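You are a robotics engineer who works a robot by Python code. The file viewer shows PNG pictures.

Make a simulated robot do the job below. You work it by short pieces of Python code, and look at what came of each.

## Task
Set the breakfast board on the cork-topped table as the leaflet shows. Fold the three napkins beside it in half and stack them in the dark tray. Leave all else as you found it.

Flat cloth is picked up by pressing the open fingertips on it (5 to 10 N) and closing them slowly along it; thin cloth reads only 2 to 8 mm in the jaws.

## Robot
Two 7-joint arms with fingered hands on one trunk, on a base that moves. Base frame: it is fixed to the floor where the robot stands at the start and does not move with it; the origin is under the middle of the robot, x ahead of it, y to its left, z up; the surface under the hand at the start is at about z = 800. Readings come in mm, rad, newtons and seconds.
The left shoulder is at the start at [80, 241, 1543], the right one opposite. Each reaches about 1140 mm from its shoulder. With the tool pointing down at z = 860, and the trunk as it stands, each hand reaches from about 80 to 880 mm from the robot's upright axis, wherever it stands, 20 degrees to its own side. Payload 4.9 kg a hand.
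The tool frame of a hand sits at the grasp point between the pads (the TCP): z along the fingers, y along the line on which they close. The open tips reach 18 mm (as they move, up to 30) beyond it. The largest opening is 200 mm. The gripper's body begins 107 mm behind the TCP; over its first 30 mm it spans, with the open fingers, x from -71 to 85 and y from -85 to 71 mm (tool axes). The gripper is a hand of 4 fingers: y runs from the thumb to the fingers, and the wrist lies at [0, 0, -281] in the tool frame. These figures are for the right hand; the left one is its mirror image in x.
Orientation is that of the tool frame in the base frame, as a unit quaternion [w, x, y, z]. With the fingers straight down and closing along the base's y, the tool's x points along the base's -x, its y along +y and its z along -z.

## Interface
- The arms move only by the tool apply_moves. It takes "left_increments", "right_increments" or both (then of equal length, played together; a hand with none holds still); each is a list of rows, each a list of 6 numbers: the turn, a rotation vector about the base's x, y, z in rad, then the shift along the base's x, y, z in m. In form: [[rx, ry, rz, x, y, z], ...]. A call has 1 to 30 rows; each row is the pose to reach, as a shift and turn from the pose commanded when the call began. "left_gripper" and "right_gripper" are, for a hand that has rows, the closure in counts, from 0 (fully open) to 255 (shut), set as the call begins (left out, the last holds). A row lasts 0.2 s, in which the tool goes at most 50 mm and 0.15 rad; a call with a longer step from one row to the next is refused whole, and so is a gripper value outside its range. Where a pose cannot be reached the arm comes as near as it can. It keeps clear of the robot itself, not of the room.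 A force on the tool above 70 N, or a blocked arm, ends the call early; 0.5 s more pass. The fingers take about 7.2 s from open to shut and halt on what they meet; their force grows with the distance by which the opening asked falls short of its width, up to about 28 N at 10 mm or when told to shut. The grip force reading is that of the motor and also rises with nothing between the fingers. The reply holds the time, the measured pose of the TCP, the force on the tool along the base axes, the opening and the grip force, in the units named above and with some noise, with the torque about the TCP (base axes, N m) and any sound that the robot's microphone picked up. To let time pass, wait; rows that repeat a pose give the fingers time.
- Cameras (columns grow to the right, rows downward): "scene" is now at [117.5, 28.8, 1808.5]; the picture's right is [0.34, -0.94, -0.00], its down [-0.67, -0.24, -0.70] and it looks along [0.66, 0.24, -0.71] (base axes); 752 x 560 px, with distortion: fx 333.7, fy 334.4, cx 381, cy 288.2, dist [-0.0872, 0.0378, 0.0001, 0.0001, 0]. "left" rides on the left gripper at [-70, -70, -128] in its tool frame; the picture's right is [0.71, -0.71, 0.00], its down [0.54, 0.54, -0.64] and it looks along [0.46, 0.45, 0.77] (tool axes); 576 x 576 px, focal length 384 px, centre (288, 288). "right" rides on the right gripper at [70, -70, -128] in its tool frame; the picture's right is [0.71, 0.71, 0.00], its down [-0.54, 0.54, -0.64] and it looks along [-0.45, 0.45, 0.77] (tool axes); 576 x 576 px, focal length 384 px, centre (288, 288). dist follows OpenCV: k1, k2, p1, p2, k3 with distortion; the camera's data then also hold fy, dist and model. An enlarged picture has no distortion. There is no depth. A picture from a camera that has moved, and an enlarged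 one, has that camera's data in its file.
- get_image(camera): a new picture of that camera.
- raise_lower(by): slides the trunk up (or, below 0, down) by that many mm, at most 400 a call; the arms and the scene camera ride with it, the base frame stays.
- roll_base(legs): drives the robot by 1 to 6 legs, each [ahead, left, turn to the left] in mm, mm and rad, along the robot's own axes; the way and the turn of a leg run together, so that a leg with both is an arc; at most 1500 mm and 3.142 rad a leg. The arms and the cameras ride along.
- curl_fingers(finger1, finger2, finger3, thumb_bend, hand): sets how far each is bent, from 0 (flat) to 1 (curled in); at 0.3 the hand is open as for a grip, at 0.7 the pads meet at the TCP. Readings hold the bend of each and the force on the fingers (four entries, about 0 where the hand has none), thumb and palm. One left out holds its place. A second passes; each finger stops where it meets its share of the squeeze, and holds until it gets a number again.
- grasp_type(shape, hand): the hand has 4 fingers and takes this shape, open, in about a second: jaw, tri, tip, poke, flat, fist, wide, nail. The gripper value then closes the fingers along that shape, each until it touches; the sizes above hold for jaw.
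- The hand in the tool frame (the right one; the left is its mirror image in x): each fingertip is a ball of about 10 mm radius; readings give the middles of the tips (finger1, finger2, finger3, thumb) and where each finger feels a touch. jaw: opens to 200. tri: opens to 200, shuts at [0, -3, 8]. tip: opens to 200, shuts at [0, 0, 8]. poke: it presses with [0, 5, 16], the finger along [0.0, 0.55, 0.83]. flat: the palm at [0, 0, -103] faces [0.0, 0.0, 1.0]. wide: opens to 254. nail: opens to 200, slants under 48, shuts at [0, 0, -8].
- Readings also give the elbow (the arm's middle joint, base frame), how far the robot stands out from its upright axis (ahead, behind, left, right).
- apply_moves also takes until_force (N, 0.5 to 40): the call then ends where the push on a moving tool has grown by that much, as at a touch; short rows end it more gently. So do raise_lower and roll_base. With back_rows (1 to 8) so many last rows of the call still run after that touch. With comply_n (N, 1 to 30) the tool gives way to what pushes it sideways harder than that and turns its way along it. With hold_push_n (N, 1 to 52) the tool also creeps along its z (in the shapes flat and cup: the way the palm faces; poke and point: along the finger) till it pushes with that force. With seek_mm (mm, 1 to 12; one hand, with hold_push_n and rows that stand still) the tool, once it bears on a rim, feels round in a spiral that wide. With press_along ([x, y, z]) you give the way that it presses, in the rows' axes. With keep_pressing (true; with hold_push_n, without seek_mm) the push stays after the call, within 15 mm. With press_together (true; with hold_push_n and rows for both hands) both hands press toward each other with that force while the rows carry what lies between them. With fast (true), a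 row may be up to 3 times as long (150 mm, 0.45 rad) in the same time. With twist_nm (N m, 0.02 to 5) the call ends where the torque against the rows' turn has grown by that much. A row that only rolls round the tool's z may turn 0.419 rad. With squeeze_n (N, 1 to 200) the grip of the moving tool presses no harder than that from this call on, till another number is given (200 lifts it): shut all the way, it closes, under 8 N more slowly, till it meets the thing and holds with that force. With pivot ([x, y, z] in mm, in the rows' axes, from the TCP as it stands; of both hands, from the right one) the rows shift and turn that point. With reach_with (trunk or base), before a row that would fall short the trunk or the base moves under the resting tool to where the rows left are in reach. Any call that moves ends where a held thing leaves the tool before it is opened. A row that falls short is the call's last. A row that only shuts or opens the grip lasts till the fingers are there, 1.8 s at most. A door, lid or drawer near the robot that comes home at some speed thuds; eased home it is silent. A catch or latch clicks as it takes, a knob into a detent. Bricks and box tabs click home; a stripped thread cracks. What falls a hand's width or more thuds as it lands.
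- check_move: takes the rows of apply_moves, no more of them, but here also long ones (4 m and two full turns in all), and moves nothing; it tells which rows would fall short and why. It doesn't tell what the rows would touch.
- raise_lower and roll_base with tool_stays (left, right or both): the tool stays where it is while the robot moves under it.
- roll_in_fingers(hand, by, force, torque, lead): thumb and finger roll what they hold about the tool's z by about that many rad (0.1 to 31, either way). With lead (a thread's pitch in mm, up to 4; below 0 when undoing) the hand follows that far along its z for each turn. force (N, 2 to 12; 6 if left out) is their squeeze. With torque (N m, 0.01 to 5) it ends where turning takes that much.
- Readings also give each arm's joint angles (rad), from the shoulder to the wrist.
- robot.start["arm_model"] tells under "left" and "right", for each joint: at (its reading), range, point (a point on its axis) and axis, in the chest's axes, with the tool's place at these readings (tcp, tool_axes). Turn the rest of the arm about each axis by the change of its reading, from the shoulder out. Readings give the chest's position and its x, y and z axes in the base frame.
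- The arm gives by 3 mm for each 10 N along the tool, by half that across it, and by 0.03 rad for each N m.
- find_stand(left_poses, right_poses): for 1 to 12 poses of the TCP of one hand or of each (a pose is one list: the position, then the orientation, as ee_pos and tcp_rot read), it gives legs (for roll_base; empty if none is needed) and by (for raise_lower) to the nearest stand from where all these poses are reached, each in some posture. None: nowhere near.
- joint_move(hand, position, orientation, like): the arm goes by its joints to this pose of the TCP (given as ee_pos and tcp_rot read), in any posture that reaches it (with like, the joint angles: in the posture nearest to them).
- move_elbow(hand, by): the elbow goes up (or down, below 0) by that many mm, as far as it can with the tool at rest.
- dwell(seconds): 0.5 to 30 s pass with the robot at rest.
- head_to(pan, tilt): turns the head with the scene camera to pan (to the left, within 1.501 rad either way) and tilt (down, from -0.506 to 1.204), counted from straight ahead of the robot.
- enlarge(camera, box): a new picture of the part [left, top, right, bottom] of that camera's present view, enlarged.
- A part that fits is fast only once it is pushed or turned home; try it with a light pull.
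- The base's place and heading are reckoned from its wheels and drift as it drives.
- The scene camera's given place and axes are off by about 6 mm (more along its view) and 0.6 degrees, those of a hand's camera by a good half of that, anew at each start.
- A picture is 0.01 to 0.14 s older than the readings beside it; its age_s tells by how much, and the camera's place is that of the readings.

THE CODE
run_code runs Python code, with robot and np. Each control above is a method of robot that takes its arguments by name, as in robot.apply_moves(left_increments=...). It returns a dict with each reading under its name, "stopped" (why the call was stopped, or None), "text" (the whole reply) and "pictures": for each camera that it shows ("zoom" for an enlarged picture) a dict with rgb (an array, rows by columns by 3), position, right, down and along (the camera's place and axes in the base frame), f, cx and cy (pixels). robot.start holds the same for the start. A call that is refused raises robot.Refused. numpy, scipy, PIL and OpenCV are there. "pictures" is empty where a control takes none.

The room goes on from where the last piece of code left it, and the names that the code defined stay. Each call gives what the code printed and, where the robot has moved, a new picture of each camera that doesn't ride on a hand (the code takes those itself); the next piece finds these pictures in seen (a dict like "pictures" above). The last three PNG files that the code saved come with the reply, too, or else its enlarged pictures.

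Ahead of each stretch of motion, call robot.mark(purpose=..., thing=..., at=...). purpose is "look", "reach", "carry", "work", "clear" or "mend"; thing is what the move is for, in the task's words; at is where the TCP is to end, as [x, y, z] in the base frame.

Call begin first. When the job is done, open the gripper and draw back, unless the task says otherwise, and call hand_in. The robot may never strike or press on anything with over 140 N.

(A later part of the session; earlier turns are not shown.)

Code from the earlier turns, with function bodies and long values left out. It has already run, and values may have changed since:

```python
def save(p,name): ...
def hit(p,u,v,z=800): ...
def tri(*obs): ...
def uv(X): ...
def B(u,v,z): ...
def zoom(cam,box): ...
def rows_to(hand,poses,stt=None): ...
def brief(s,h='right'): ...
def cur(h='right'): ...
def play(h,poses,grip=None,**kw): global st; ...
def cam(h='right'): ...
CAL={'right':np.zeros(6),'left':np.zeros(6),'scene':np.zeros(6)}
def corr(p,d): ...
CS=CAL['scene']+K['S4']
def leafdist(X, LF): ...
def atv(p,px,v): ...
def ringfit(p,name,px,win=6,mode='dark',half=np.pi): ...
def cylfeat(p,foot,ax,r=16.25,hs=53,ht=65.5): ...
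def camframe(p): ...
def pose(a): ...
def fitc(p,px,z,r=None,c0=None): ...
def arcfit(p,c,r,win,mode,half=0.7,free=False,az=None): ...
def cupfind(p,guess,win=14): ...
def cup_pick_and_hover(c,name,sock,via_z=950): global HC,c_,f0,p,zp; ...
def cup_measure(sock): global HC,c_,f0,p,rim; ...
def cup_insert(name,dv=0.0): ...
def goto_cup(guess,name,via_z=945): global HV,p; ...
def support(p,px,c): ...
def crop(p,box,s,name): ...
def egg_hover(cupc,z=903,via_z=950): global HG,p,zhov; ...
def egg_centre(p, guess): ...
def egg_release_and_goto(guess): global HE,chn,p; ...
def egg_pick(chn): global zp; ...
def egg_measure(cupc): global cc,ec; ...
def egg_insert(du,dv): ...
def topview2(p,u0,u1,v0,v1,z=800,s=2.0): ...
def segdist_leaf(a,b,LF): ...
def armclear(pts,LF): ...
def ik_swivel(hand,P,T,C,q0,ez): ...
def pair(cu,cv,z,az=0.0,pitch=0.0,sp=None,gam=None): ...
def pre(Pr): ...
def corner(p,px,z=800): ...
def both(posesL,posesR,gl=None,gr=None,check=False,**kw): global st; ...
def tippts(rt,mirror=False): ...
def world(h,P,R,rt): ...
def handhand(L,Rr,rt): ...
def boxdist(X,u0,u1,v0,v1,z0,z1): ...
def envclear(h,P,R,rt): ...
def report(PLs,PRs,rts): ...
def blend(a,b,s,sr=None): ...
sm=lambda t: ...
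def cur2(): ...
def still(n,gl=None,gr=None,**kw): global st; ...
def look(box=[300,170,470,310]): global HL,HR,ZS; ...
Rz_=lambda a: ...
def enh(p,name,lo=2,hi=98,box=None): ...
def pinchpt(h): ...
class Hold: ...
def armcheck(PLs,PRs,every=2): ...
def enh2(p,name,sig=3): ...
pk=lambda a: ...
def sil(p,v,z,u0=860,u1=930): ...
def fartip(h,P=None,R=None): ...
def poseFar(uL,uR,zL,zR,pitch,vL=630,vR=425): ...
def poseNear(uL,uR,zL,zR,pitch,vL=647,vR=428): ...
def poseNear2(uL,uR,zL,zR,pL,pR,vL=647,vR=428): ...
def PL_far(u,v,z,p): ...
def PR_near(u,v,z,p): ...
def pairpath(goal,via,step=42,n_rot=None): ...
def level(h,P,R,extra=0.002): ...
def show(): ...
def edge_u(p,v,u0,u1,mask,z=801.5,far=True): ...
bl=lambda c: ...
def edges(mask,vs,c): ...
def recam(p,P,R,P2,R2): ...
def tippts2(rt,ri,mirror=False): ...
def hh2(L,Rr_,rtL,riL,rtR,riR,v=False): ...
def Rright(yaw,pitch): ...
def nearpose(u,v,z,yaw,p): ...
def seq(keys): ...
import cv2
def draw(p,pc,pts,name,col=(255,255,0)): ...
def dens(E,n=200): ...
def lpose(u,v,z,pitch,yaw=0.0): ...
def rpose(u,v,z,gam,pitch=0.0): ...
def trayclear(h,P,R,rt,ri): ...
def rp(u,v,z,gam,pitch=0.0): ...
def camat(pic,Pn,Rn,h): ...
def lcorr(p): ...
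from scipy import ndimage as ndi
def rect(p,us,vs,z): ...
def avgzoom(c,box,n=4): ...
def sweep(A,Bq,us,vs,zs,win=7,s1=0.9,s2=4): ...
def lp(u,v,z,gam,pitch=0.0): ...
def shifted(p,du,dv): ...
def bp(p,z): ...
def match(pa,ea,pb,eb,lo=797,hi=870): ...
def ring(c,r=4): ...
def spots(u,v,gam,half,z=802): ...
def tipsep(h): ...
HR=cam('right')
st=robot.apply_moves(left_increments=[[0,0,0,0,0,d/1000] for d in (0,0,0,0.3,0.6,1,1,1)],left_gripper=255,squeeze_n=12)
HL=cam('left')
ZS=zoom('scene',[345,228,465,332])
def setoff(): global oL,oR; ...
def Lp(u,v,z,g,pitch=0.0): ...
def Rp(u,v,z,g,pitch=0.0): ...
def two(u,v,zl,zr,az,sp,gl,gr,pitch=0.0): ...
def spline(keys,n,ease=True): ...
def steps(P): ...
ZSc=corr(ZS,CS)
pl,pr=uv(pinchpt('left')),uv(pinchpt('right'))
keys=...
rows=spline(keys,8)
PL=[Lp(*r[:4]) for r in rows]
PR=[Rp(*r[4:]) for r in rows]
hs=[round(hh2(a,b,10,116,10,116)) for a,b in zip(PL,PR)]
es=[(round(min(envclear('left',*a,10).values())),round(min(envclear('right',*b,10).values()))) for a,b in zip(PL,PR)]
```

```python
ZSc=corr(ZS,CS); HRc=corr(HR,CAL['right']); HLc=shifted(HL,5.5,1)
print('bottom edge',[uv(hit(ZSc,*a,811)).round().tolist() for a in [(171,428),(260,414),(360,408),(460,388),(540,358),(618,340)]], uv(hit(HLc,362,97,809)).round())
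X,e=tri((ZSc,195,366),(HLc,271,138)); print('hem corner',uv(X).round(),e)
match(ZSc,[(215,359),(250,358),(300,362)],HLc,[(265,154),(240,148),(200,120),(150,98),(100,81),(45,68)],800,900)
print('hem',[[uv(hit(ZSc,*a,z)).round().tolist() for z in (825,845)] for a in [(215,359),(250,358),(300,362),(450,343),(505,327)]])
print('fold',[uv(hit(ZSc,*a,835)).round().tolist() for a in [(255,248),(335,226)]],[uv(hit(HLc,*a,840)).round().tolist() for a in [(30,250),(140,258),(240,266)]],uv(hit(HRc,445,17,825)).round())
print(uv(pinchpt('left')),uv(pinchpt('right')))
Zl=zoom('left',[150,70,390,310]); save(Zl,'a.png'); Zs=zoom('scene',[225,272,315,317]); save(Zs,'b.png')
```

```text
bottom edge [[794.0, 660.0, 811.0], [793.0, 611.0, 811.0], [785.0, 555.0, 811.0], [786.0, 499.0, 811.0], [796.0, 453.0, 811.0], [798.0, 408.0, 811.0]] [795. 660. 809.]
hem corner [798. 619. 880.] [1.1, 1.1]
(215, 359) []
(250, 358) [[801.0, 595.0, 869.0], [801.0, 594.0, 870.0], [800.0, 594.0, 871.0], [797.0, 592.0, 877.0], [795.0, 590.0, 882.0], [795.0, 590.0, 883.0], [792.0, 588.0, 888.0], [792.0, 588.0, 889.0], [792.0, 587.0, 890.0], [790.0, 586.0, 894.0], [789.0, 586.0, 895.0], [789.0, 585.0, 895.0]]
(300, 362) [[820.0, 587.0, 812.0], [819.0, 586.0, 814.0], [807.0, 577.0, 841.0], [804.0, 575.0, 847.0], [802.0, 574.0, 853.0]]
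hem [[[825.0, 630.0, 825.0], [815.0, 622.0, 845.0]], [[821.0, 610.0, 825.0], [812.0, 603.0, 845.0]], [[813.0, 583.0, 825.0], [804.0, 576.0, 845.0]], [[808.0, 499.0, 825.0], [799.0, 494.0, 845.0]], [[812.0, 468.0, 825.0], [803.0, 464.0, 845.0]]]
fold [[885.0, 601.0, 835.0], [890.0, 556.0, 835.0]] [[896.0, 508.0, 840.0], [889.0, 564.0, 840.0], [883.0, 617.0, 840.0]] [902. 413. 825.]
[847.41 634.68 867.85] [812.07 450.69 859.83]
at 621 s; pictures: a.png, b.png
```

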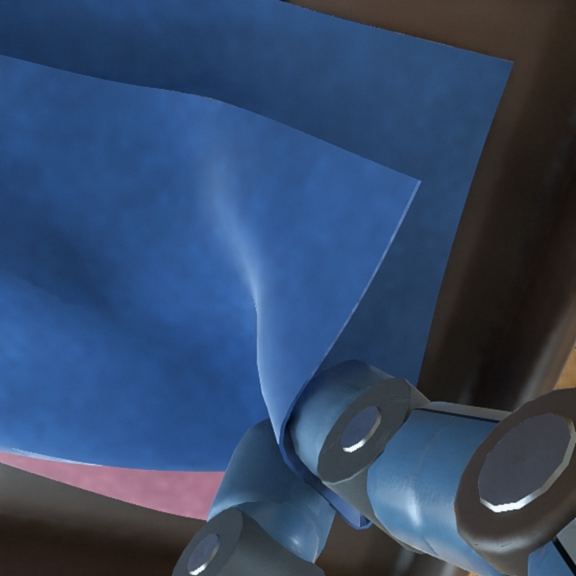

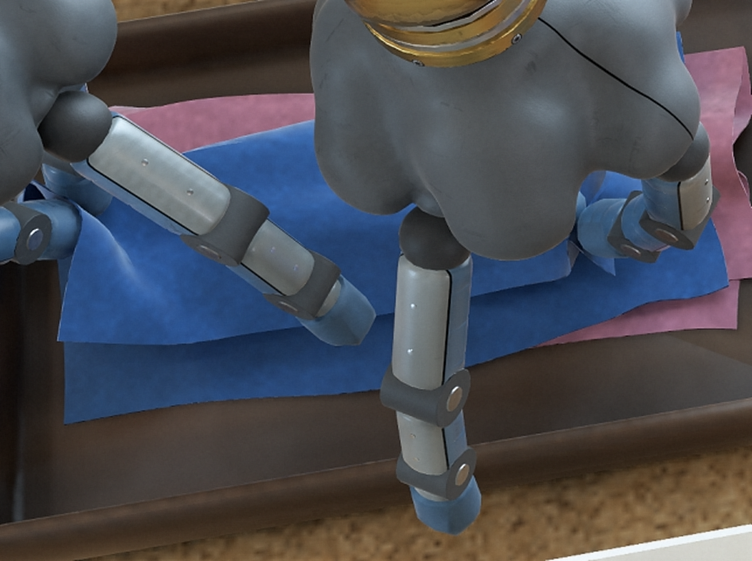

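```python
setoff(); pl,pr=uv(pinchpt('left')),uv(pinchpt('right'))
keys=[(0,*pl,-33,*pr,58),(0.5,842,637,848,-33,804,451.5,846,58),(1.0,843,638,829,-33,803,452,831,58)]
rows=spline(keys,5); PL=[Lp(*r[:4]) for r in rows]; PR=[Rp(*r[4:]) for r in rows]
hs=[round(hh2(a,b,10,116,10,116)) for a,b in zip(PL,PR)]
tc=[trayclear('left',*PL[-1],10,116),trayclear('left',*PL[-1],25,145),trayclear('right',*PR[-1],10,116),trayclear('right',*PR[-1],20,130),trayclear('right',*PR[-1],30,145)]
print(hs,tc,hh2(PL[-1],PR[-1],25,145,30,145),envclear('right',*PR[-1],30))
```

```text
[45, 45, 45, 45, 45] [[22.9, 43.9, 163.4, 22.5], [14.7, 50.8, 140.2, 15.7], [22.0, 32.2, 7.3, 171.2], [23.7, 20.7, 1.1, 167.5], [19.0, 12.7, 4.3, 165.1]] 38.91010836514927 {'leaf': np.float64(137.26922299570919), 'tray': np.float64(3.498031031633934), 'board': np.float64(66.63526119145615), 'holder': np.float64(490.17214992695506)}
at 621 s; pictures: none, as the robot has not moved
```

```python
keys=[(0,*pl,-33,*pr,58),(0.5,842,637,848,-33,804,451.5,847,62),(1.0,843,638,829,-33,803,452,833,65)]
rows=spline(keys,5); PL=[Lp(*r[:4]) for r in rows]; PR=[Rp(*r[4:]) for r in rows]
print([trayclear('right',*PR[-1],*x) for x in ((10,116),(20,130),(30,145))])
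both(PL,PR)
print(tipsep('left'),tipsep('right'))
look([205,235,335,335])
```

```text
[[28.2, 24.7, 19.4, 181.0], [28.8, 13.1, 14.6, 175.8], [25.1, 8.3, 13.7, 170.6]]
t 625.1 stop None | pos [957.6 448.6 839.8] uv [843.05 638.37 839.8 ] F [-0.5, -2.2, 1.3] w 0.0 g 12.1 | elbow [ 590.97  853.95 1376.  ] q [1.028, 1.23, -2.241, 1.602, 1.126, -0.958, 0.255] chest z 1549.0
t 625.1 stop None | pos [875.7 270.1 838.8] uv [800.16 446.71 838.8 ] F [-0.6, 0.1, 0.5] w 8.9 g 11.3 | elbow [ 757.78  114.48 1373.  ] q [-0.108, 1.216, -2.145, 1.283, 1.332, -0.939, -2.695] chest z 1549.0
15.9 19.3
at 625 s; pictures: scene, a.png, b.png, c.png
```

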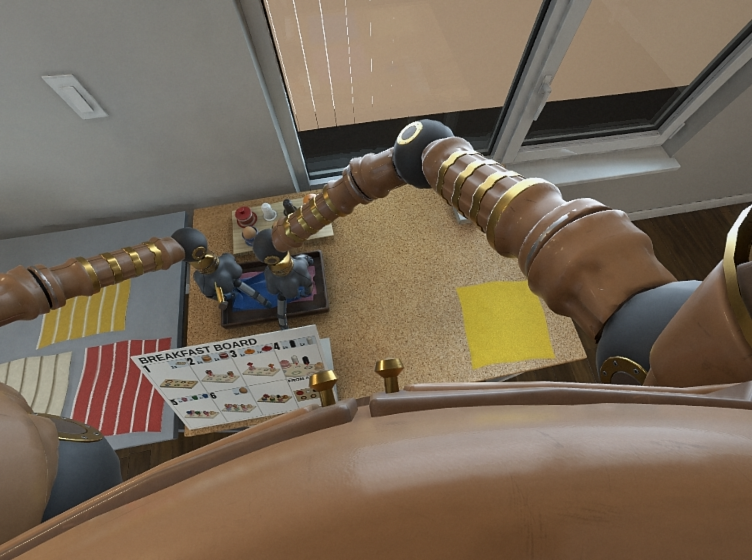

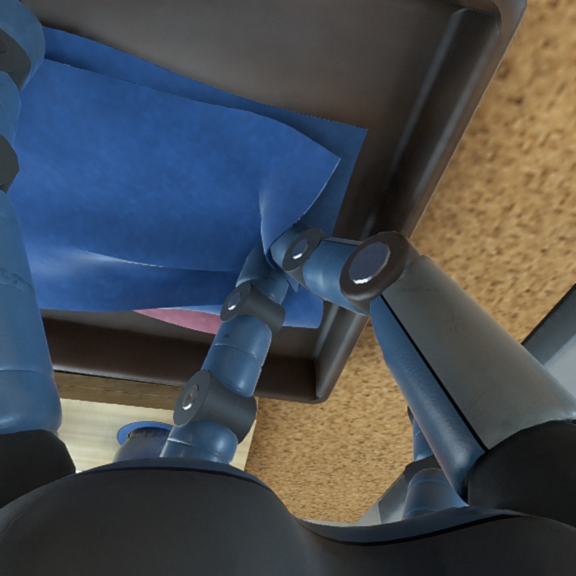

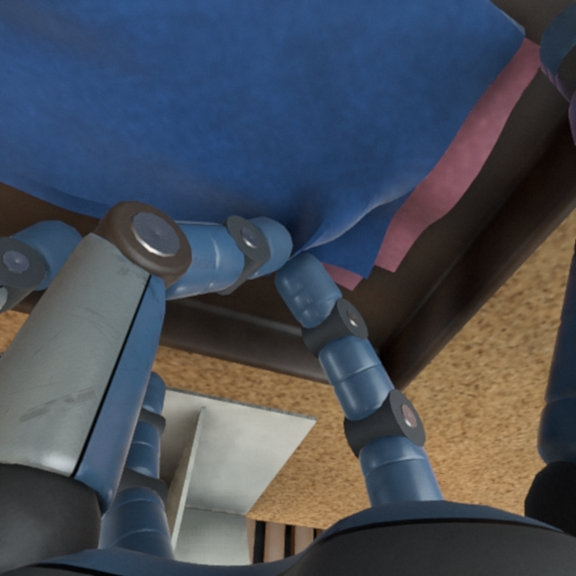

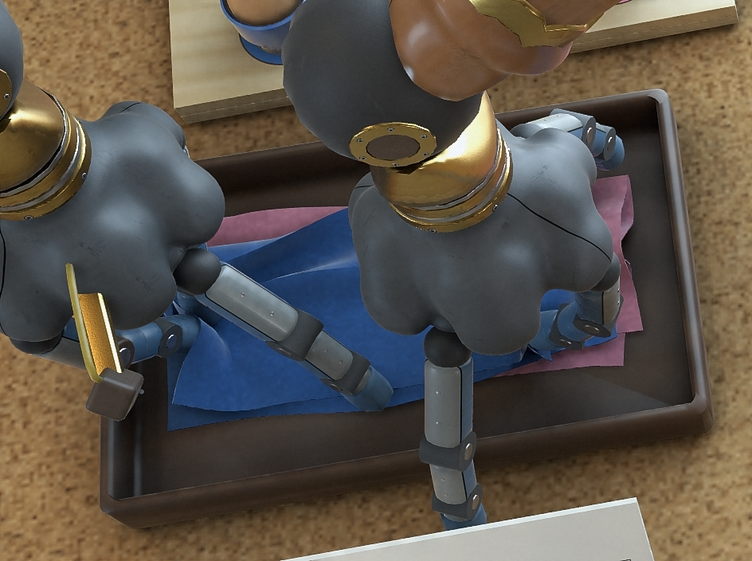

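```python
La=cur('left'); Ra=cur('right'); ul=uv(La[0]); ur=uv(Ra[0])
dl=[(0,0,0),(0,2,1),(-1,7,5),(-1,13,14),(0,17,32),(2,21,58),(5,25,84),(8,28,104),(9,29,112)]
dr=[(0,0,0),(0,-2,1),(0,-6,4),(0,-11,11),(0,-15,28),(2,-24,54),(5,-40,80),(9,-58,100),(11,-66,108)]
gr=[65,65,65,65,63,57,50,43,40]
PL=[(B(*(ul+d)),La[1]) for d in dl]; PR=[rpose(*(ur+d),g) for d,g in zip(dr,gr)]
hs=[round(hh2(a,b,25,145,30,145)) for a,b in zip(PL,PR)]; print(hs,[min(trayclear('left',*a,25,145)) for a in PL],[min(trayclear('right',*b,30,145)) for b in PR],[round(min(envclear('right',*b,30).values())) for b in PR])
assert min(hs)>12
robot.mark(purpose='clear',thing='blue napkin',at=[float(x) for x in PR[-1][0]])
both(PL,PR,gl=218,gr=210)
look([215,240,335,330])
```

```text
[31, 33, 40, 47, 54, 59, 58, 57, 56] [15.3, 14.2, 12.1, 11.9, 22.9, 46.4, 71.6, 91.4, 99.3] [8.8, 9.6, 12.3, 18.3, 34.1, 48.8, 68.1, 86.3, 94.3] [9, 10, 12, 18, 33, 49, 68, 86, 94]
t 627.4 stop None | pos [972.4 475.  951.6] uv [852.02 667.27 951.6 ] F [-0.6, -1.4, 0.0] w 29.6 g 0.0 | elbow [ 576.55  892.8  1454.  ] q [1.105, 1.41, -2.159, 1.784, 1.25, -1.042, 0.234] chest z 1548.2
t 627.4 stop None | pos [872.8 203.  947.5] uv [811.31 380.48 947.5 ] F [1.4, 1.8, -1.4] w 35.5 g 0.0 | elbow [ 789.53   23.09 1447.  ] q [0.11, 1.391, -2.121, 1.632, 1.314, -1.04, -2.192] chest z 1548.2
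at 627 s; pictures: scene, a.png, b.png, c.png
```

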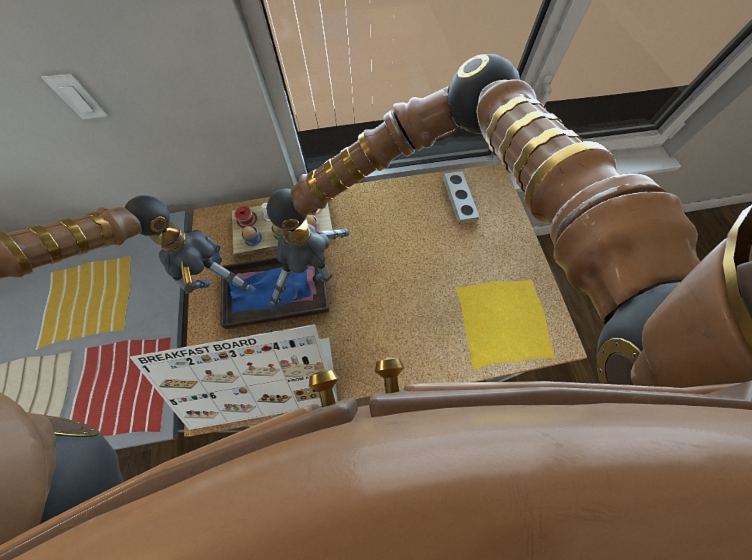

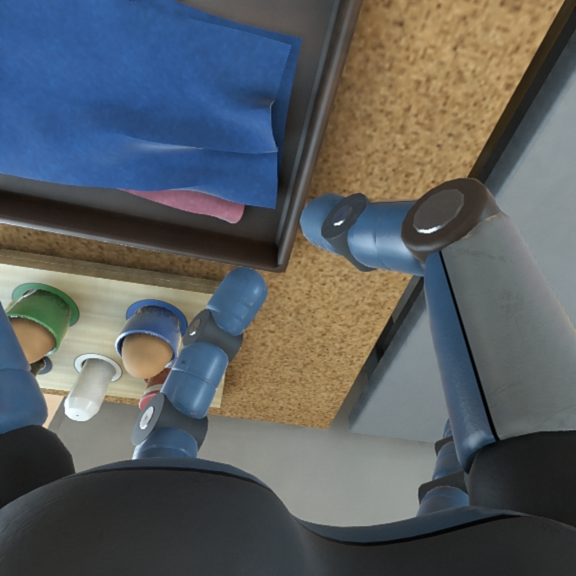

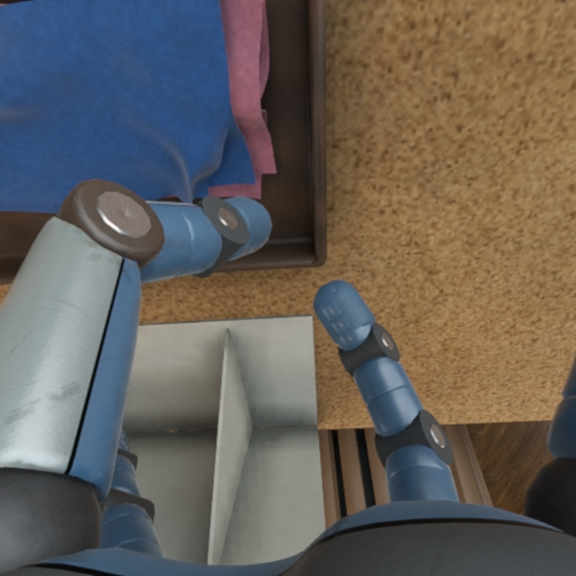

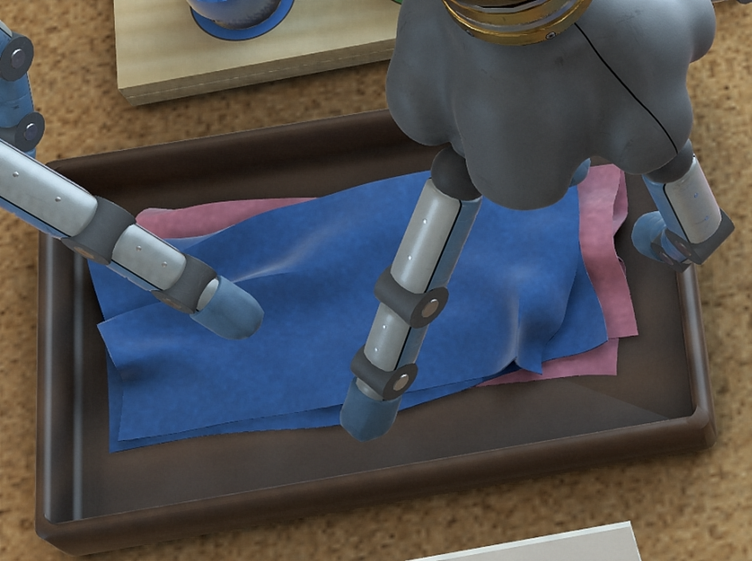

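```python
Zs=zoom('scene',[280,272,325,312]); save(Zs,'a.png')
Zr=zoom('right',[120,60,300,240]); save(Zr,'b.png')
Zsc=corr(Zs,CS); Zrc=corr(Zr,CAL['right'])
ZA=corr(avgzoom('scene',[275,268,325,318],3),CS); ZB=corr(avgzoom('right',[90,30,300,240],2),CAL['right'])
us=np.arange(760,880,1.0); vs=np.arange(390,510,1.0); zs=np.arange(803,850,1.0)
with np.errstate(all='ignore'): C=np.nan_to_num(sweep(ZA,ZB,us,vs,zs,win=3.5))
Zm=zs[C.argmax(0)]; Q=C.max(0)
print('   ','      '.join('%3d'%v for v in vs[25:100:7]))
for i in range(25,100,7): print(int(us[i]),' '.join('%d(%.1f)'%(Zm[i,j],Q[i,j]) for j in range(25,100,7)))
save(Zs,'a.png'); save(Zr,'b.png')
```

```text
415      422      429      436      443      450      457      464      471      478      485
785 822(0.6) 820(0.7) 809(0.4) 810(0.8) 839(0.6) 835(0.4) 824(0.3) 840(0.5) 809(0.7) 809(0.8) 807(0.6)
792 811(0.8) 810(0.9) 810(0.9) 810(0.9) 835(0.5) 836(0.7) 836(0.7) 833(0.6) 828(0.7) 809(0.6) 807(0.5)
799 810(0.6) 810(0.8) 810(0.6) 824(0.7) 828(0.7) 838(0.8) 824(0.6) 819(0.5) 815(0.7) 814(0.6) 838(0.3)
806 823(0.8) 812(0.3) 828(0.3) 826(0.7) 843(0.7) 835(0.7) 820(0.5) 841(0.4) 841(0.5) 840(0.4) 849(0.3)
813 814(0.9) 822(0.3) 820(0.7) 847(0.3) 847(0.6) 832(0.7) 822(0.8) 813(0.7) 806(0.5) 826(0.5) 823(0.1)
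820 814(0.8) 823(0.7) 822(0.9) 821(0.3) 833(0.5) 832(0.8) 829(0.8) 825(0.8) 809(0.5) 804(0.3) 834(0.3)
827 816(0.8) 825(0.9) 824(0.8) 833(0.7) 833(0.4) 843(0.4) 837(0.7) 834(0.4) 837(0.4) 825(0.4) 819(0.6)
834 825(0.9) 825(0.8) 829(0.8) 832(0.8) 816(0.4) 844(0.5) 840(0.4) 832(0.5) 829(0.4) 829(0.3) 841(0.4)
841 823(0.9) 823(0.6) 830(0.6) 832(0.7) 829(0.2) 825(0.5) 825(0.4) 836(0.3) 829(0.3) 831(0.4) 832(0.2)
848 824(0.9) 823(0.9) 830(0.5) 831(0.6) 829(0.4) 830(0.5) 824(0.3) 825(0.3) 819(0.3) 824(0.6) 811(0.6)
855 841(0.9) 832(0.9) 803(0.5) 830(0.5) 828(0.6) 828(0.4) 803(0.2) 846(0.1) 803(0.4) 810(0.3) 822(0.2)
at 627 s; pictures: a.png, b.png
```

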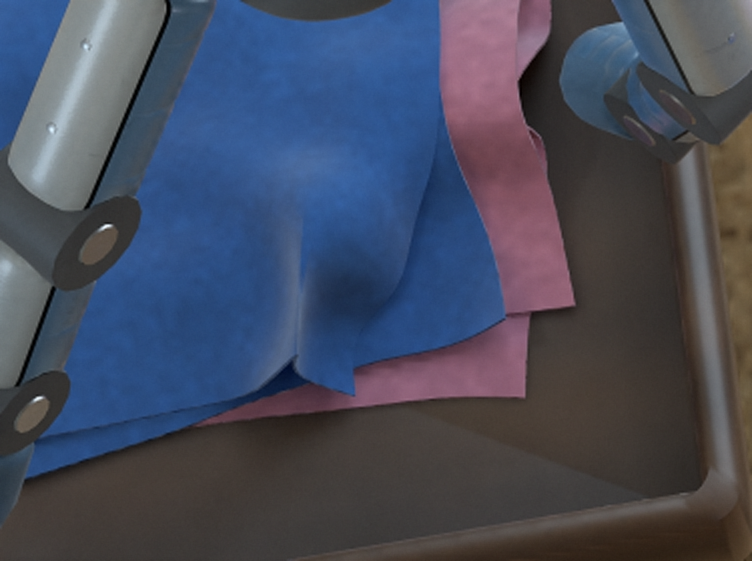

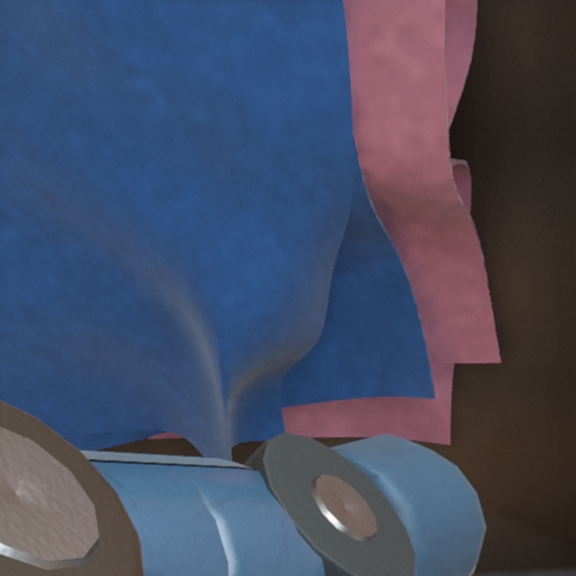

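```python
HRc=corr(HR,CAL['right']); print('gusset tip',uv(hit(HRc,228,329,804)).round(),'plate',uv(hit(HRc,312,317,803)).round(),uv(hit(HRc,140,325,803)).round())
print([uv(hit(Zsc,*a,812)).round().tolist() for a in [(354,395),(357,330),(400,285),(420,200),(505,320),(245,393),(150,413)]], uv(hit(Zsc,294,357,833)).round())
ZY=zoom('scene',[440,260,580,390]); save(ZY,'a.png'); ZYc=corr(ZY,CS)
a=ZY['rgb'].astype(float); ym=(a[...,0]>1.9*a[...,2]+25)&(a[...,1]>1.75*a[...,2]+15)
ym=ndi.binary_opening(ndi.binary_fill_holes(ndi.binary_closing(ym,iterations=2)),iterations=2); lab,n=ndi.label(ym); ym=lab==(np.bincount(lab.ravel())[1:].argmax()+1)
cnt=max(cv2.findContours(ym.astype(np.uint8),cv2.RETR_EXTERNAL,cv2.CHAIN_APPROX_NONE)[0],key=len)[:,0,:]
YC=np.array([uv(hit(ZYc,x,y,802))[:2] for x,y in cnt])
for nm,d in [('FL',(1,1)),('FR',(1,-1)),('NR',(-1,-1)),('NL',(-1,1))]: print(nm,YC[(YC@np.array(d)).argmax()].round())
print('far edge',[(v,round(YC[(abs(YC[:,1]-v)<1.5)][:,0].max())) for v in range(-55,-305,-25)])
print('sides',[(u,round(YC[(abs(YC[:,0]-u)<1.5)][:,1].max()),round(YC[(abs(YC[:,0]-u)<1.5)][:,1].min())) for u in range(650,716,15)])
print(robot.check_move(right_increments=[[float(x) for x in r] for r in rows_to('right',[rpose(760,50,950,20),rpose(685,-286,900,6),rpose(685,-286,817,6)])])['text'][:200])
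print(robot.check_move(left_increments=[[float(x) for x in r] for r in rows_to('left',[lp(803,452,830,-100),lp(780,200,950,-40),lp(704,-62,900,6),lp(704,-62,817,6)])])['text'][:300])
```

```text
gusset tip [645. 458. 804.] plate [653. 375. 803.] [656. 542. 803.]
[[789.0, 444.0, 812.0], [805.0, 442.0, 812.0], [814.0, 431.0, 812.0], [834.0, 424.0, 812.0], [801.0, 409.0, 812.0], [794.0, 468.0, 812.0], [794.0, 489.0, 812.0]] [792. 452. 833.]
FL [736. -46.]
FR [ 717. -302.]
NR [ 459. -279.]
NL [477. -24.]
far edge [(-55, 738), (-80, 736), (-105, 736), (-130, 736), (-155, 737), (-180, 735), (-205, 730), (-230, 725), (-255, 720), (-280, 718)]
sides [(650, -44, -301), (665, -46, -301), (680, -47, -301), (695, -48, -302), (710, -47, -302)]
every row is in reach
right fingertips at the last pose, as now bent (base frame): [[595.0, -568.0, 830.0], [583.0, -420.0, 809.0], [626.0, -277.0, 829.0], [638.0, -425.0, 808.0]]
left hand would fall short: row 1, 2, 3, 4 (row 1: the arm would meet the other arm; short by 42.0 mm and 0.192 rad; another posture of the arm reaches the last pose; with reach_with the robot looks for a place from which the rows are in reach)
left fingertips at the last pose, as now bent (base fra
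at 627 s; pictures: scene, a.png
```

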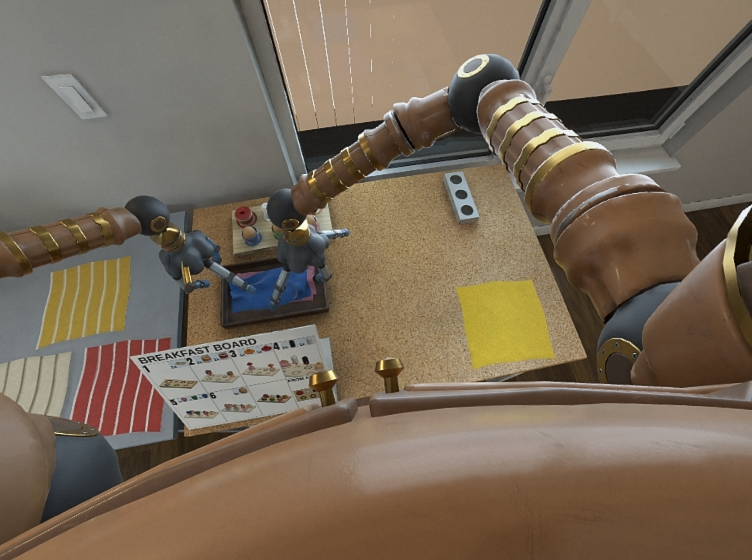

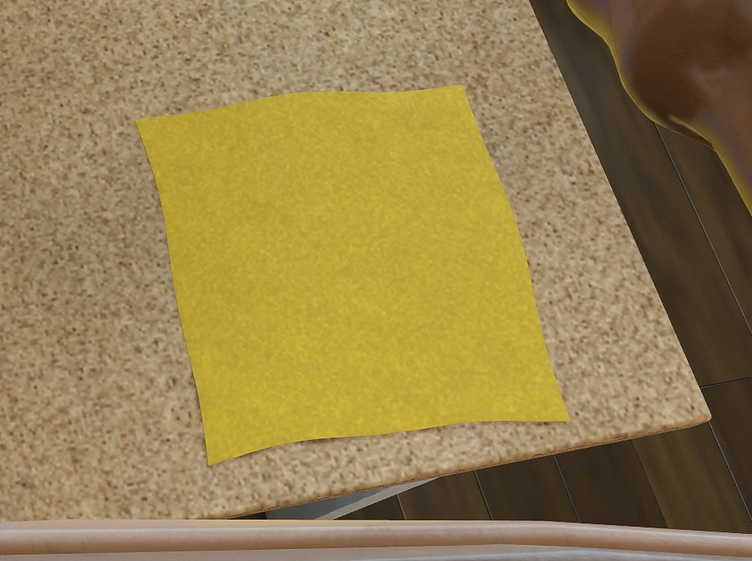

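```python
gL=-102; pt=-0.05; c=np.array([818.5,455.0]); axd=np.array([np.cos(np.radians(gL)),np.sin(np.radians(gL))])
GL=lp(*c,838,gL,pt); GR=rpose(690,-270,930,6)
La=cur('left'); Ra=cur('right')
keysL=[(0,*uv(La[0]),-33,0),(0.2,848,655,952,-42,0),(0.6,830,520,930,-80,-0.02),(0.85,819.5,459,882,-99,-0.045),(1,*c,838,gL,pt)]
keysR=[(0,*uv(Ra[0]),40),(0.5,760,70,975,24),(1,690,-270,930,6)]
n=19; PL=[lp(*r) for r in spline(keysL,n)]; PR=[rpose(*r) for r in spline(keysR,n)]
print(steps(PL),steps(PR),[round(hh2(a,b,22,145,25,145)) for a,b in zip(PL,PR)])
print([(round(min(envclear('left',*a,20).values())),round(min(envclear('right',*b,25).values()))) for a,b in zip(PL,PR)])
print(trayclear('left',*lp(*c,828,gL,pt),17,145),trayclear('left',*lp(*(c+axd*12),828,gL,pt),29,145),envclear('left',*lp(*c,828,gL,pt),17))
print(both(PL,PR,check=True)[:100]); armcheck(PL,PR)
```

```text
(25, 0.11) (43, 0.038) [64, 82, 110, 140, 170, 197, 222, 247, 272, 300, 320, 335, 351, 370, 397, 432, 470, 498, 512]
[(99, 98), (100, 102), (100, 113), (100, 112), (101, 114), (103, 121), (97, 135), (75, 156), (65, 182), (60, 211), (57, 214), (53, 221), (48, 229), (44, 233), (42, 233), (42, 236), (32, 240), (19, 246), (13, 250)]
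[31.3, 5.7, 34.8, 161.7] [33.3, 4.4, 16.2, 166.3] {'leaf': np.float64(141.2712926657359), 'tray': np.float64(3.7120153555168045), 'board': np.float64(32.337151040193056), 'holder': np.float64(535.8479942613646)}
every row is in reach
left fingertips at the last pose, as now bent (base frame): [[761.0, 334.0, 84
left [(0, 0.0, 221, 1451), (2, 0.0, 222, 1453), (4, 0.0, 221, 1456), (6, 0.0, 217, 1455), (8, 0.0, 210, 1451), (10, 0.0, 198, 1444), (12, 0.0, 182, 1434), (14, 0.0, 161, 1418), (16, 0.0, 145, 1399), (18, 0.0, 138, 1386)] [ 0.66  1.27 -2.33  1.71  1.   -0.9  -0.4 ]
right [(0, 0.0, 198, 1448), (2, 0.0, 206, 1464), (4, 0.0, 231, 1481), (6, 0.0, 269, 1498), (8, 0.0, 317, 1516), (10, 0.0, 373, 1534), (12, 0.0, 434, 1551), (14, 0.0, 500, 1565), (16, 0.0, 570, 1564), (18, 0.0, 570, 1557)] [ 1.3   1.67 -2.57  1.9   1.25 -0.61 -2.53]
at 627 s; pictures: scene
```

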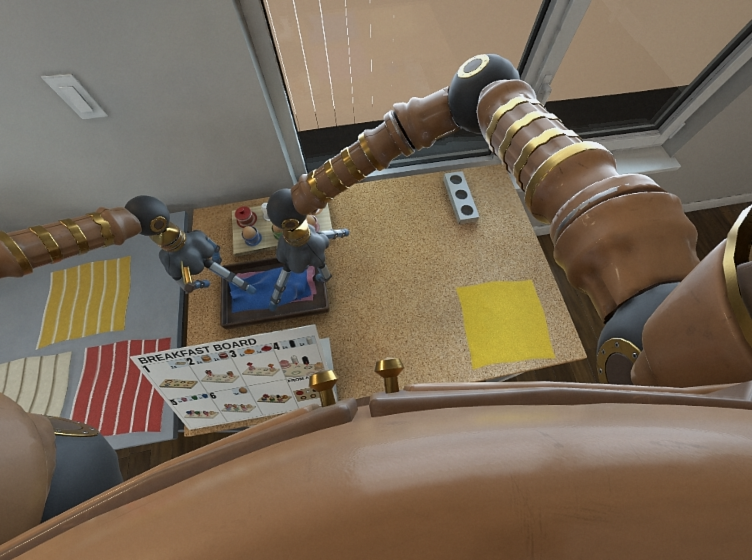

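```python
pt=-0.08
keysL=[(0,*uv(La[0]),-33,0),(0.2,848,655,952,-42,0),(0.6,830,520,930,-80,-0.03),(0.85,819.5,459,885,-99,-0.07),(1,*c,846,gL,pt)]
PL=[lp(*r) for r in spline(keysL,n)]
robot.mark(purpose='mend',thing='blue napkin',at=[float(x) for x in lp(*c,829,gL,pt)[0]])
both(PL,PR,gl=233,gr=222)
HL=cam('left'); Zl=zoom('left',[130,70,430,370]); draw(Zl,shifted(Zl,3,-4),spots(*c,gL,18,815),'a.png')
ZS=zoom('scene',[265,255,345,325]); save(ZS,'c.png')
HR=cam('right'); save(HR,'b.png')
```

```text
t 632.4 stop None | pos [894.9 274.8 846.2] uv [817.96 455.31 846.2 ] F [-0.3, -2.2, -0.4] w 17.0 g 0.0 | elbow [ 679.51  769.56 1376.  ] q [0.726, 1.239, -2.302, 1.763, 0.911, -0.962, -0.389] chest z 1547.5
t 632.4 stop None | pos [ 618.3 -407.5  929.1] uv [ 689.66 -269.66  929.1 ] F [0.5, -0.7, -0.5] w 26.6 g 0.1 | elbow [ 434.05 -405.42 1512.  ] q [1.452, 1.56, -2.417, 1.922, 1.182, -0.796, -2.606] chest z 1547.5
at 633 s; pictures: scene, a.png, c.png, b.png
```

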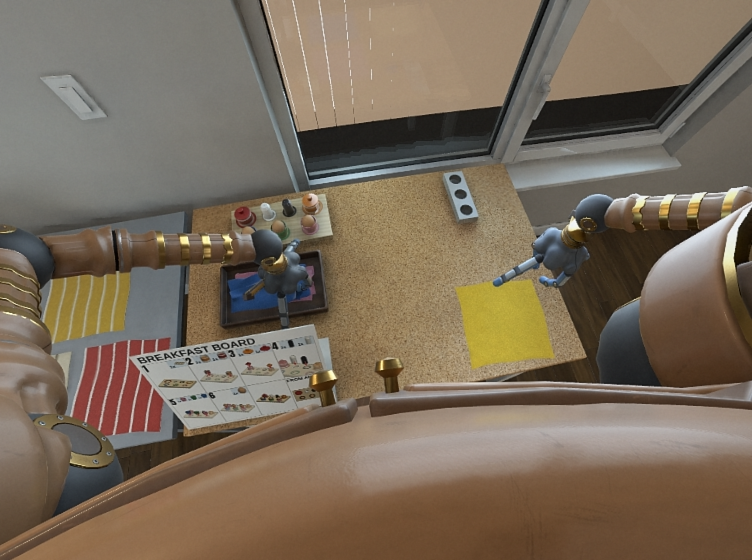

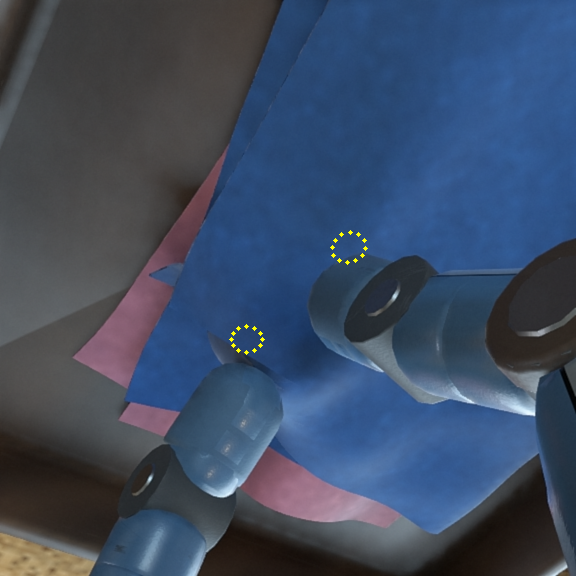

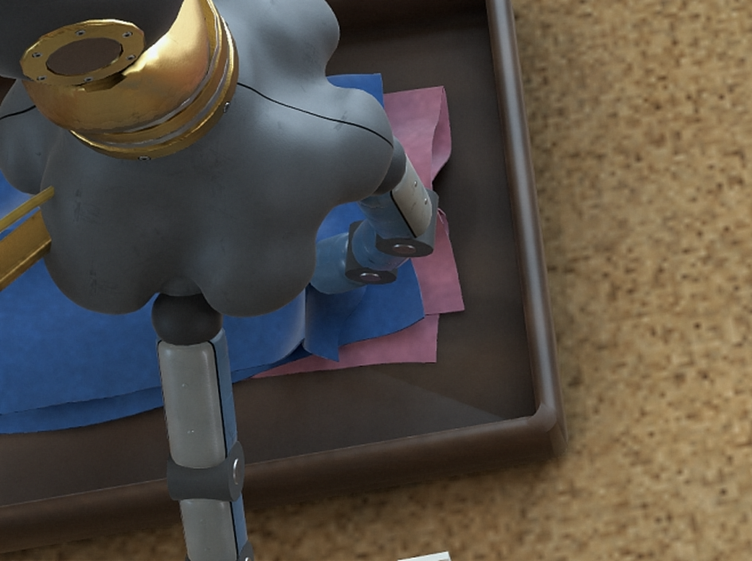

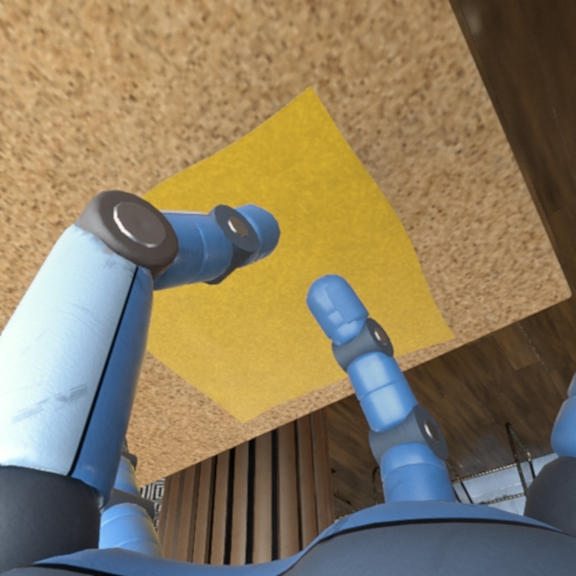

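```python
c=np.array([818.0,454.0])
play('left',[lp(*c,z,gL,pt) for z in (840,833,830,828.7)])
print(st['left_finger forces'])
HL=cam('left'); Zl=zoom('left',[130,100,430,400]); save(Zl,'a.png')
ZS=zoom('scene',[280,270,330,315]); save(ZS,'c.png')
```

```text
t 633.5 stop None | pos [894.2 273.2 828.8] uv [817.6 453.6 828.8] F [-0.1, -1.2, 0.8] w 17.0 g 0.1 | elbow [ 676.64  763.83 1364.  ] q [0.721, 1.211, -2.309, 1.721, 0.906, -0.939, -0.407] chest z 1547.5
[0.0, 0.0, 0.0, 0.0, 0.0, 0.1]
at 634 s; pictures: scene, a.png, c.png
```

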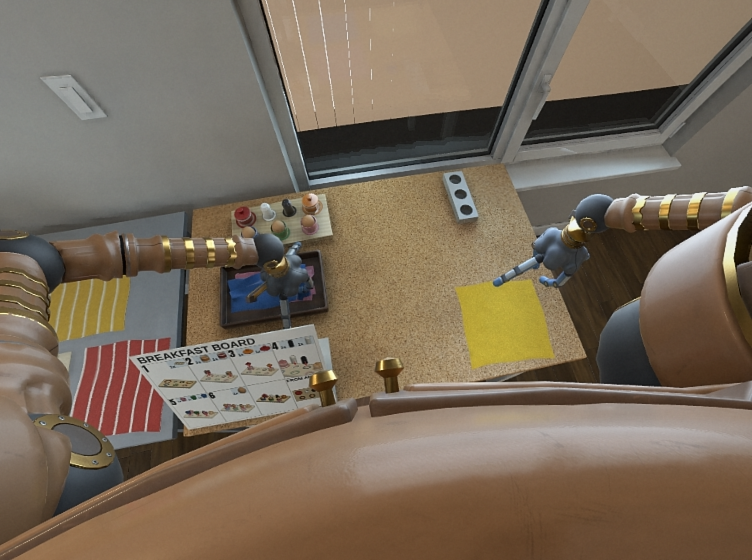

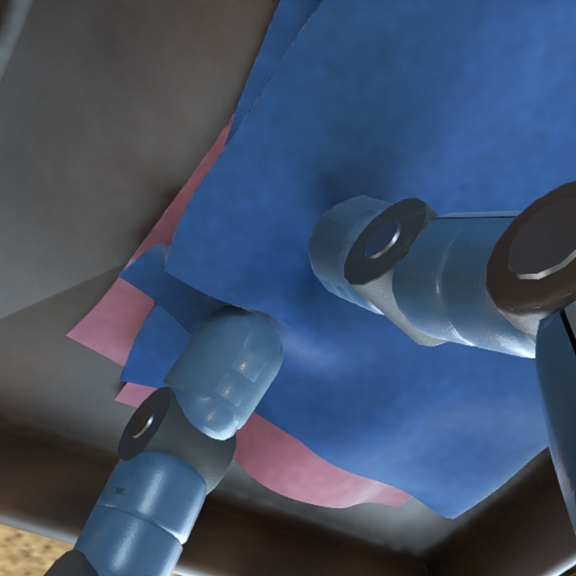

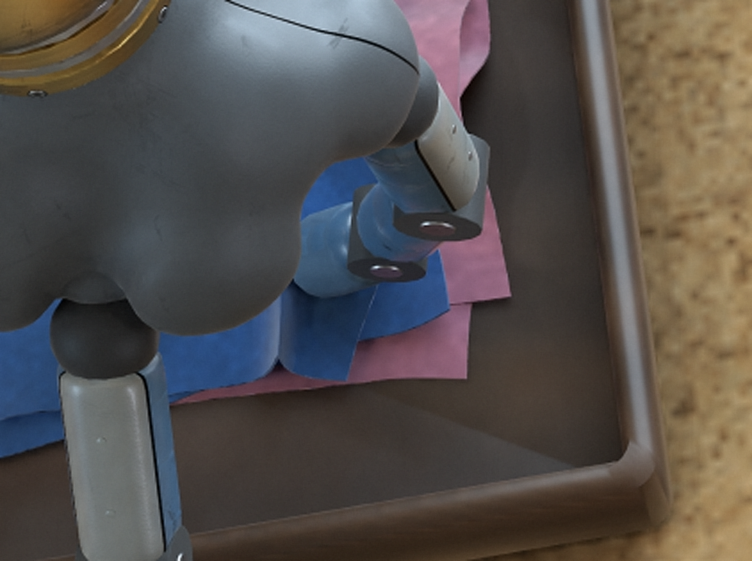

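```python
play('left',[lp(*c,827.6,gL,pt),lp(*c,827.3,gL,pt)])
d=B(*axd,0)/1000
st=robot.apply_moves(left_increments=[[0,0,0,*[float(x) for x in d*s]] for s in (2,5,8,10.5,12,12)],left_gripper=204); brief(st,'left')
HL=cam('left'); Zl=zoom('left',[130,100,430,400]); save(Zl,'a.png')
ZS=zoom('scene',[280,270,330,315]); save(ZS,'c.png')
```

```text
t 634.9 stop None | pos [895.2 273.3 827.5] uv [818.56 453.91 827.5 ] F [-1.5, -1.9, 4.6] w 17.0 g 0.0 | elbow [ 678.03  762.08 1363.  ] q [0.716, 1.208, -2.307, 1.714, 0.904, -0.948, -0.398] chest z 1547.6
t 636.7 stop None | pos [891.  262.7 827.2] uv [816.66 442.67 827.2 ] F [-0.3, -0.3, 2.7] w 39.6 g 0.1 | elbow [ 680.47  755.45 1359.  ] q [0.7, 1.196, -2.299, 1.716, 0.897, -0.962, -0.38] chest z 1547.6
at 637 s; pictures: scene, a.png, c.png
```

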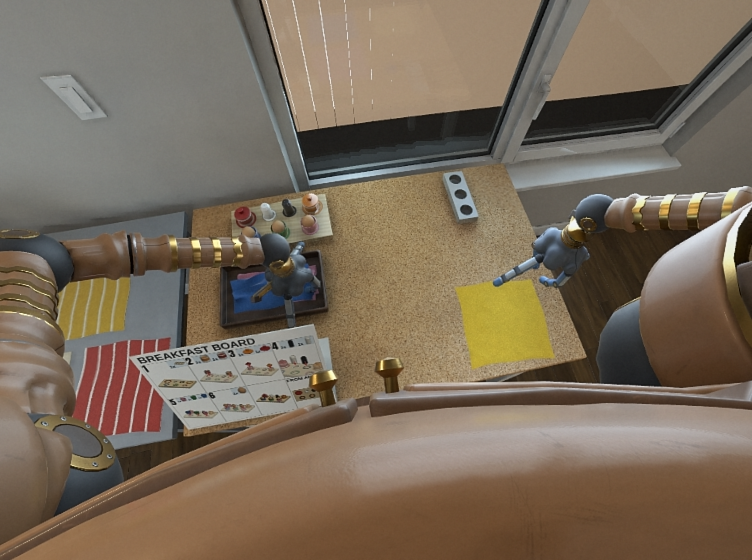

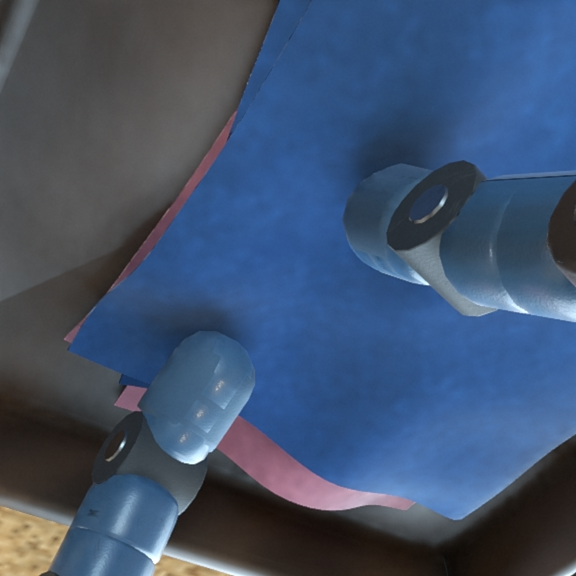

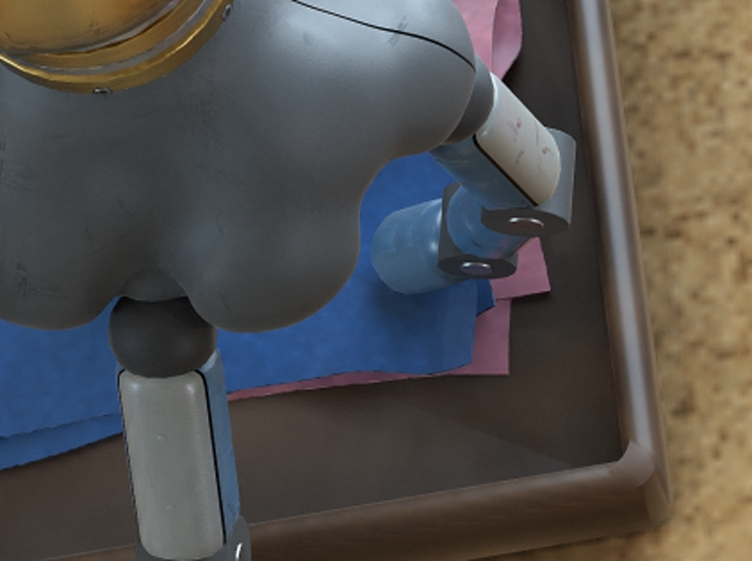

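```python
La=cur('left'); Ra=cur('right')
keysL=[(0,*uv(La[0]),gL,pt),(0.08,816.5,442,862,gL,pt*0.7),(0.2,810,410,925,-92,0),(0.6,760,150,950,-42,0),(0.88,715,-40,915,-2,0),(1,705,-60,880,6,0)]
n=22; PL=[lp(*r) for r in spline(keysL,n)]
PR=[Ra]*(n-4)+[blend(Ra,rpose(685,-288,880,6),sm((i+1)/4)) for i in range(4)]
print(steps(PL),[round(hh2(a,b,25,145,25,145)) for a,b in zip(PL,PR)],[round(min(envclear('left',*a,25).values())) for a in PL])
print(both(PL+[lp(705,-60,850,6),lp(705,-60,816,6)],PR+[rpose(685,-288,850,6),rpose(685,-288,816,6)],check=True)[:400]); armcheck(PL,PR)
```

```text
(42, 0.14) [498, 496, 493, 481, 465, 446, 422, 394, 349, 297, 246, 196, 149, 101, 51, 6, 0, 4, 8, 12, 14, 16] [12, 25, 46, 52, 63, 70, 79, 71, 69, 91, 127, 139, 152, 168, 188, 211, 234, 232, 228, 223, 219, 217]
every row is in reach
left fingertips at the last pose, as now bent (base frame): [[661.0, -351.0, 829.0], [704.0, -209.0, 809.0], [692.0, -61.0, 830.0], [648.0, -203.0, 808.0]]
right fingertips at the last pose, as now bent (base frame): [[595.0, -570.0, 829.0], [587.0, -422.0, 808.0], [626.0, -279.0, 830.0], [633.0, -427.0, 808.0]]
left [(0, 0.0, 127, 1363), (2, 0.0, 150, 1389), (4, 0.0, 182, 1403), (6, 0.0, 182, 1385), (8, 0.0, 186, 1359), (10, 0.0, 189, 1334), (12, 0.0, 188, 1314), (14, 0.0, 180, 1298), (16, 0.0, 165, 1291), (18, 0.0, 155, 1287), (20, 0.0, 147, 1280), (21, 0.0, 145, 1278)] [-0.41  0.92 -1.49  1.09  0.95 -1.34  1.65]
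right [(0, 0.0, 573, 1509), (2, 0.0, 573, 1509), (4, 0.0, 573, 1509), (6, 0.0, 573, 1509), (8, 0.0, 573, 1509), (10, 0.0, 573, 1509), (12, 0.0, 573, 1509), (14, 0.0, 573, 1509), (16, 0.0, 573, 1509), (18, 0.0, 573, 1503), (20, 0.0, 573, 1479), (21, 0.0, 573, 1473)] [ 1.44  1.48 -2.46  1.79  1.18 -0.75 -2.67]
at 637 s; pictures: scene
```

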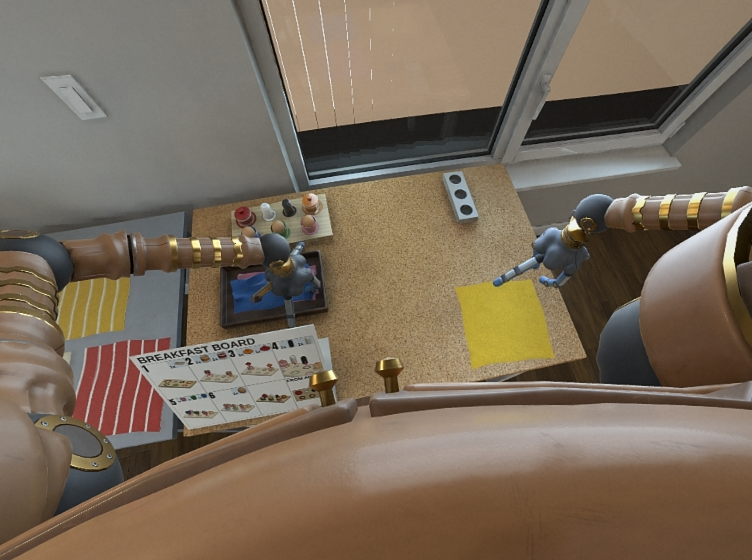

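```python
keysL=[(0,*uv(La[0]),gL,pt),(0.08,816.5,442,862,gL+2,pt*0.7),(0.2,810,410,925,-88,0),(0.55,775,170,950,-33,0),(0.82,738,-15,925,5,0),(1,706,-62,880,7,0)]
n=22; PL=[lp(*r) for r in spline(keysL,n)]
PR=[Ra]*(n-7)+[blend(Ra,rpose(684,-285,880,6),sm(min(1,(i+1)/4))) for i in range(7)]
hs=[round(hh2(a,b,25,145,25,145)) for a,b in zip(PL,PR)]; es=[round(min(envclear('left',*a,25).values())) for a in PL]
print(steps(PL),hs,es); assert min(hs)>12 and min(es)>10 and steps(PL)[1]<0.15 and steps(PL)[0]<50
assert both(PL,PR,check=True).startswith('every')
robot.mark(purpose='reach',thing='yellow napkin',at=[float(x) for x in PL[-1][0]])
both(PL,PR,gl=222)
HL=cam('left'); HR=cam('right'); save(HL,'a.png'); save(HR,'b.png')
ZS=zoom('scene',[215,240,335,330]); save(ZS,'c.png')
```

```text
(40, 0.156) [498, 496, 493, 481, 466, 447, 422, 368, 312, 255, 202, 156, 113, 75, 53, 53, 54, 49, 40, 30, 23, 19] [12, 25, 45, 52, 63, 72, 77, 68, 83, 116, 123, 134, 147, 165, 188, 213, 228, 226, 221, 218, 216, 216]
Traceback (most recent call last):
  File "code328", line 5, in <module>
    print(steps(PL),hs,es); assert min(hs)>12 and min(es)>10 and steps(PL)[1]<0.15 and steps(PL)[0]<50
                                   ^^^^^^^^^^^^^^^^^^^^^^^^^^^^^^^^^^^^^^^^^^^^^^^^^^^^^^^^^^^^^^^^^^^
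AssertionError
at 637 s; pictures: none, as the robot has not moved
```

```python
n=24; PL=[lp(*r) for r in spline(keysL,n)]
PR=[Ra]*(n-8)+[blend(Ra,rpose(684,-285,880,6),sm(min(1,(i+1)/4))) for i in range(8)]
hs=[round(hh2(a,b,25,145,25,145)) for a,b in zip(PL,PR)]; es=[round(min(envclear('left',*a,25).values())) for a in PL]
print(steps(PL),min(hs),min(es)); assert min(hs)>12 and min(es)>10 and steps(PL)[1]<0.149 and steps(PL)[0]<50
assert both(PL,PR,check=True).startswith('every')
robot.mark(purpose='reach',thing='yellow napkin',at=[float(x) for x in PL[-1][0]])
both(PL,PR,gl=222)
HL=cam('left'); HR=cam('right'); save(HL,'a.png'); save(HR,'b.png')
ZS=zoom('scene',[215,240,335,330]); save(ZS,'c.png')
```

```text
(36, 0.141) 19 11
t 642.7 stop None | pos [ 677.7 -208.4  880. ] uv [706.25 -62.55 880.  ] F [0.9, -1.8, 0.7] w 24.8 g 0.0 | elbow [ 658.64  339.76 1273.  ] q [-0.408, 0.899, -1.468, 1.108, 0.913, -1.36, 1.663] chest z 1547.6
t 642.7 stop None | pos [ 609.7 -421.5  880. ] uv [ 684.17 -285.14  880.  ] F [1.1, 0.7, 1.4] w 26.6 g 0.1 | elbow [ 436.15 -400.89 1477.  ] q [1.443, 1.484, -2.461, 1.815, 1.159, -0.754, -2.651] chest z 1547.6
at 643 s; pictures: scene, a.png, b.png, c.png
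```

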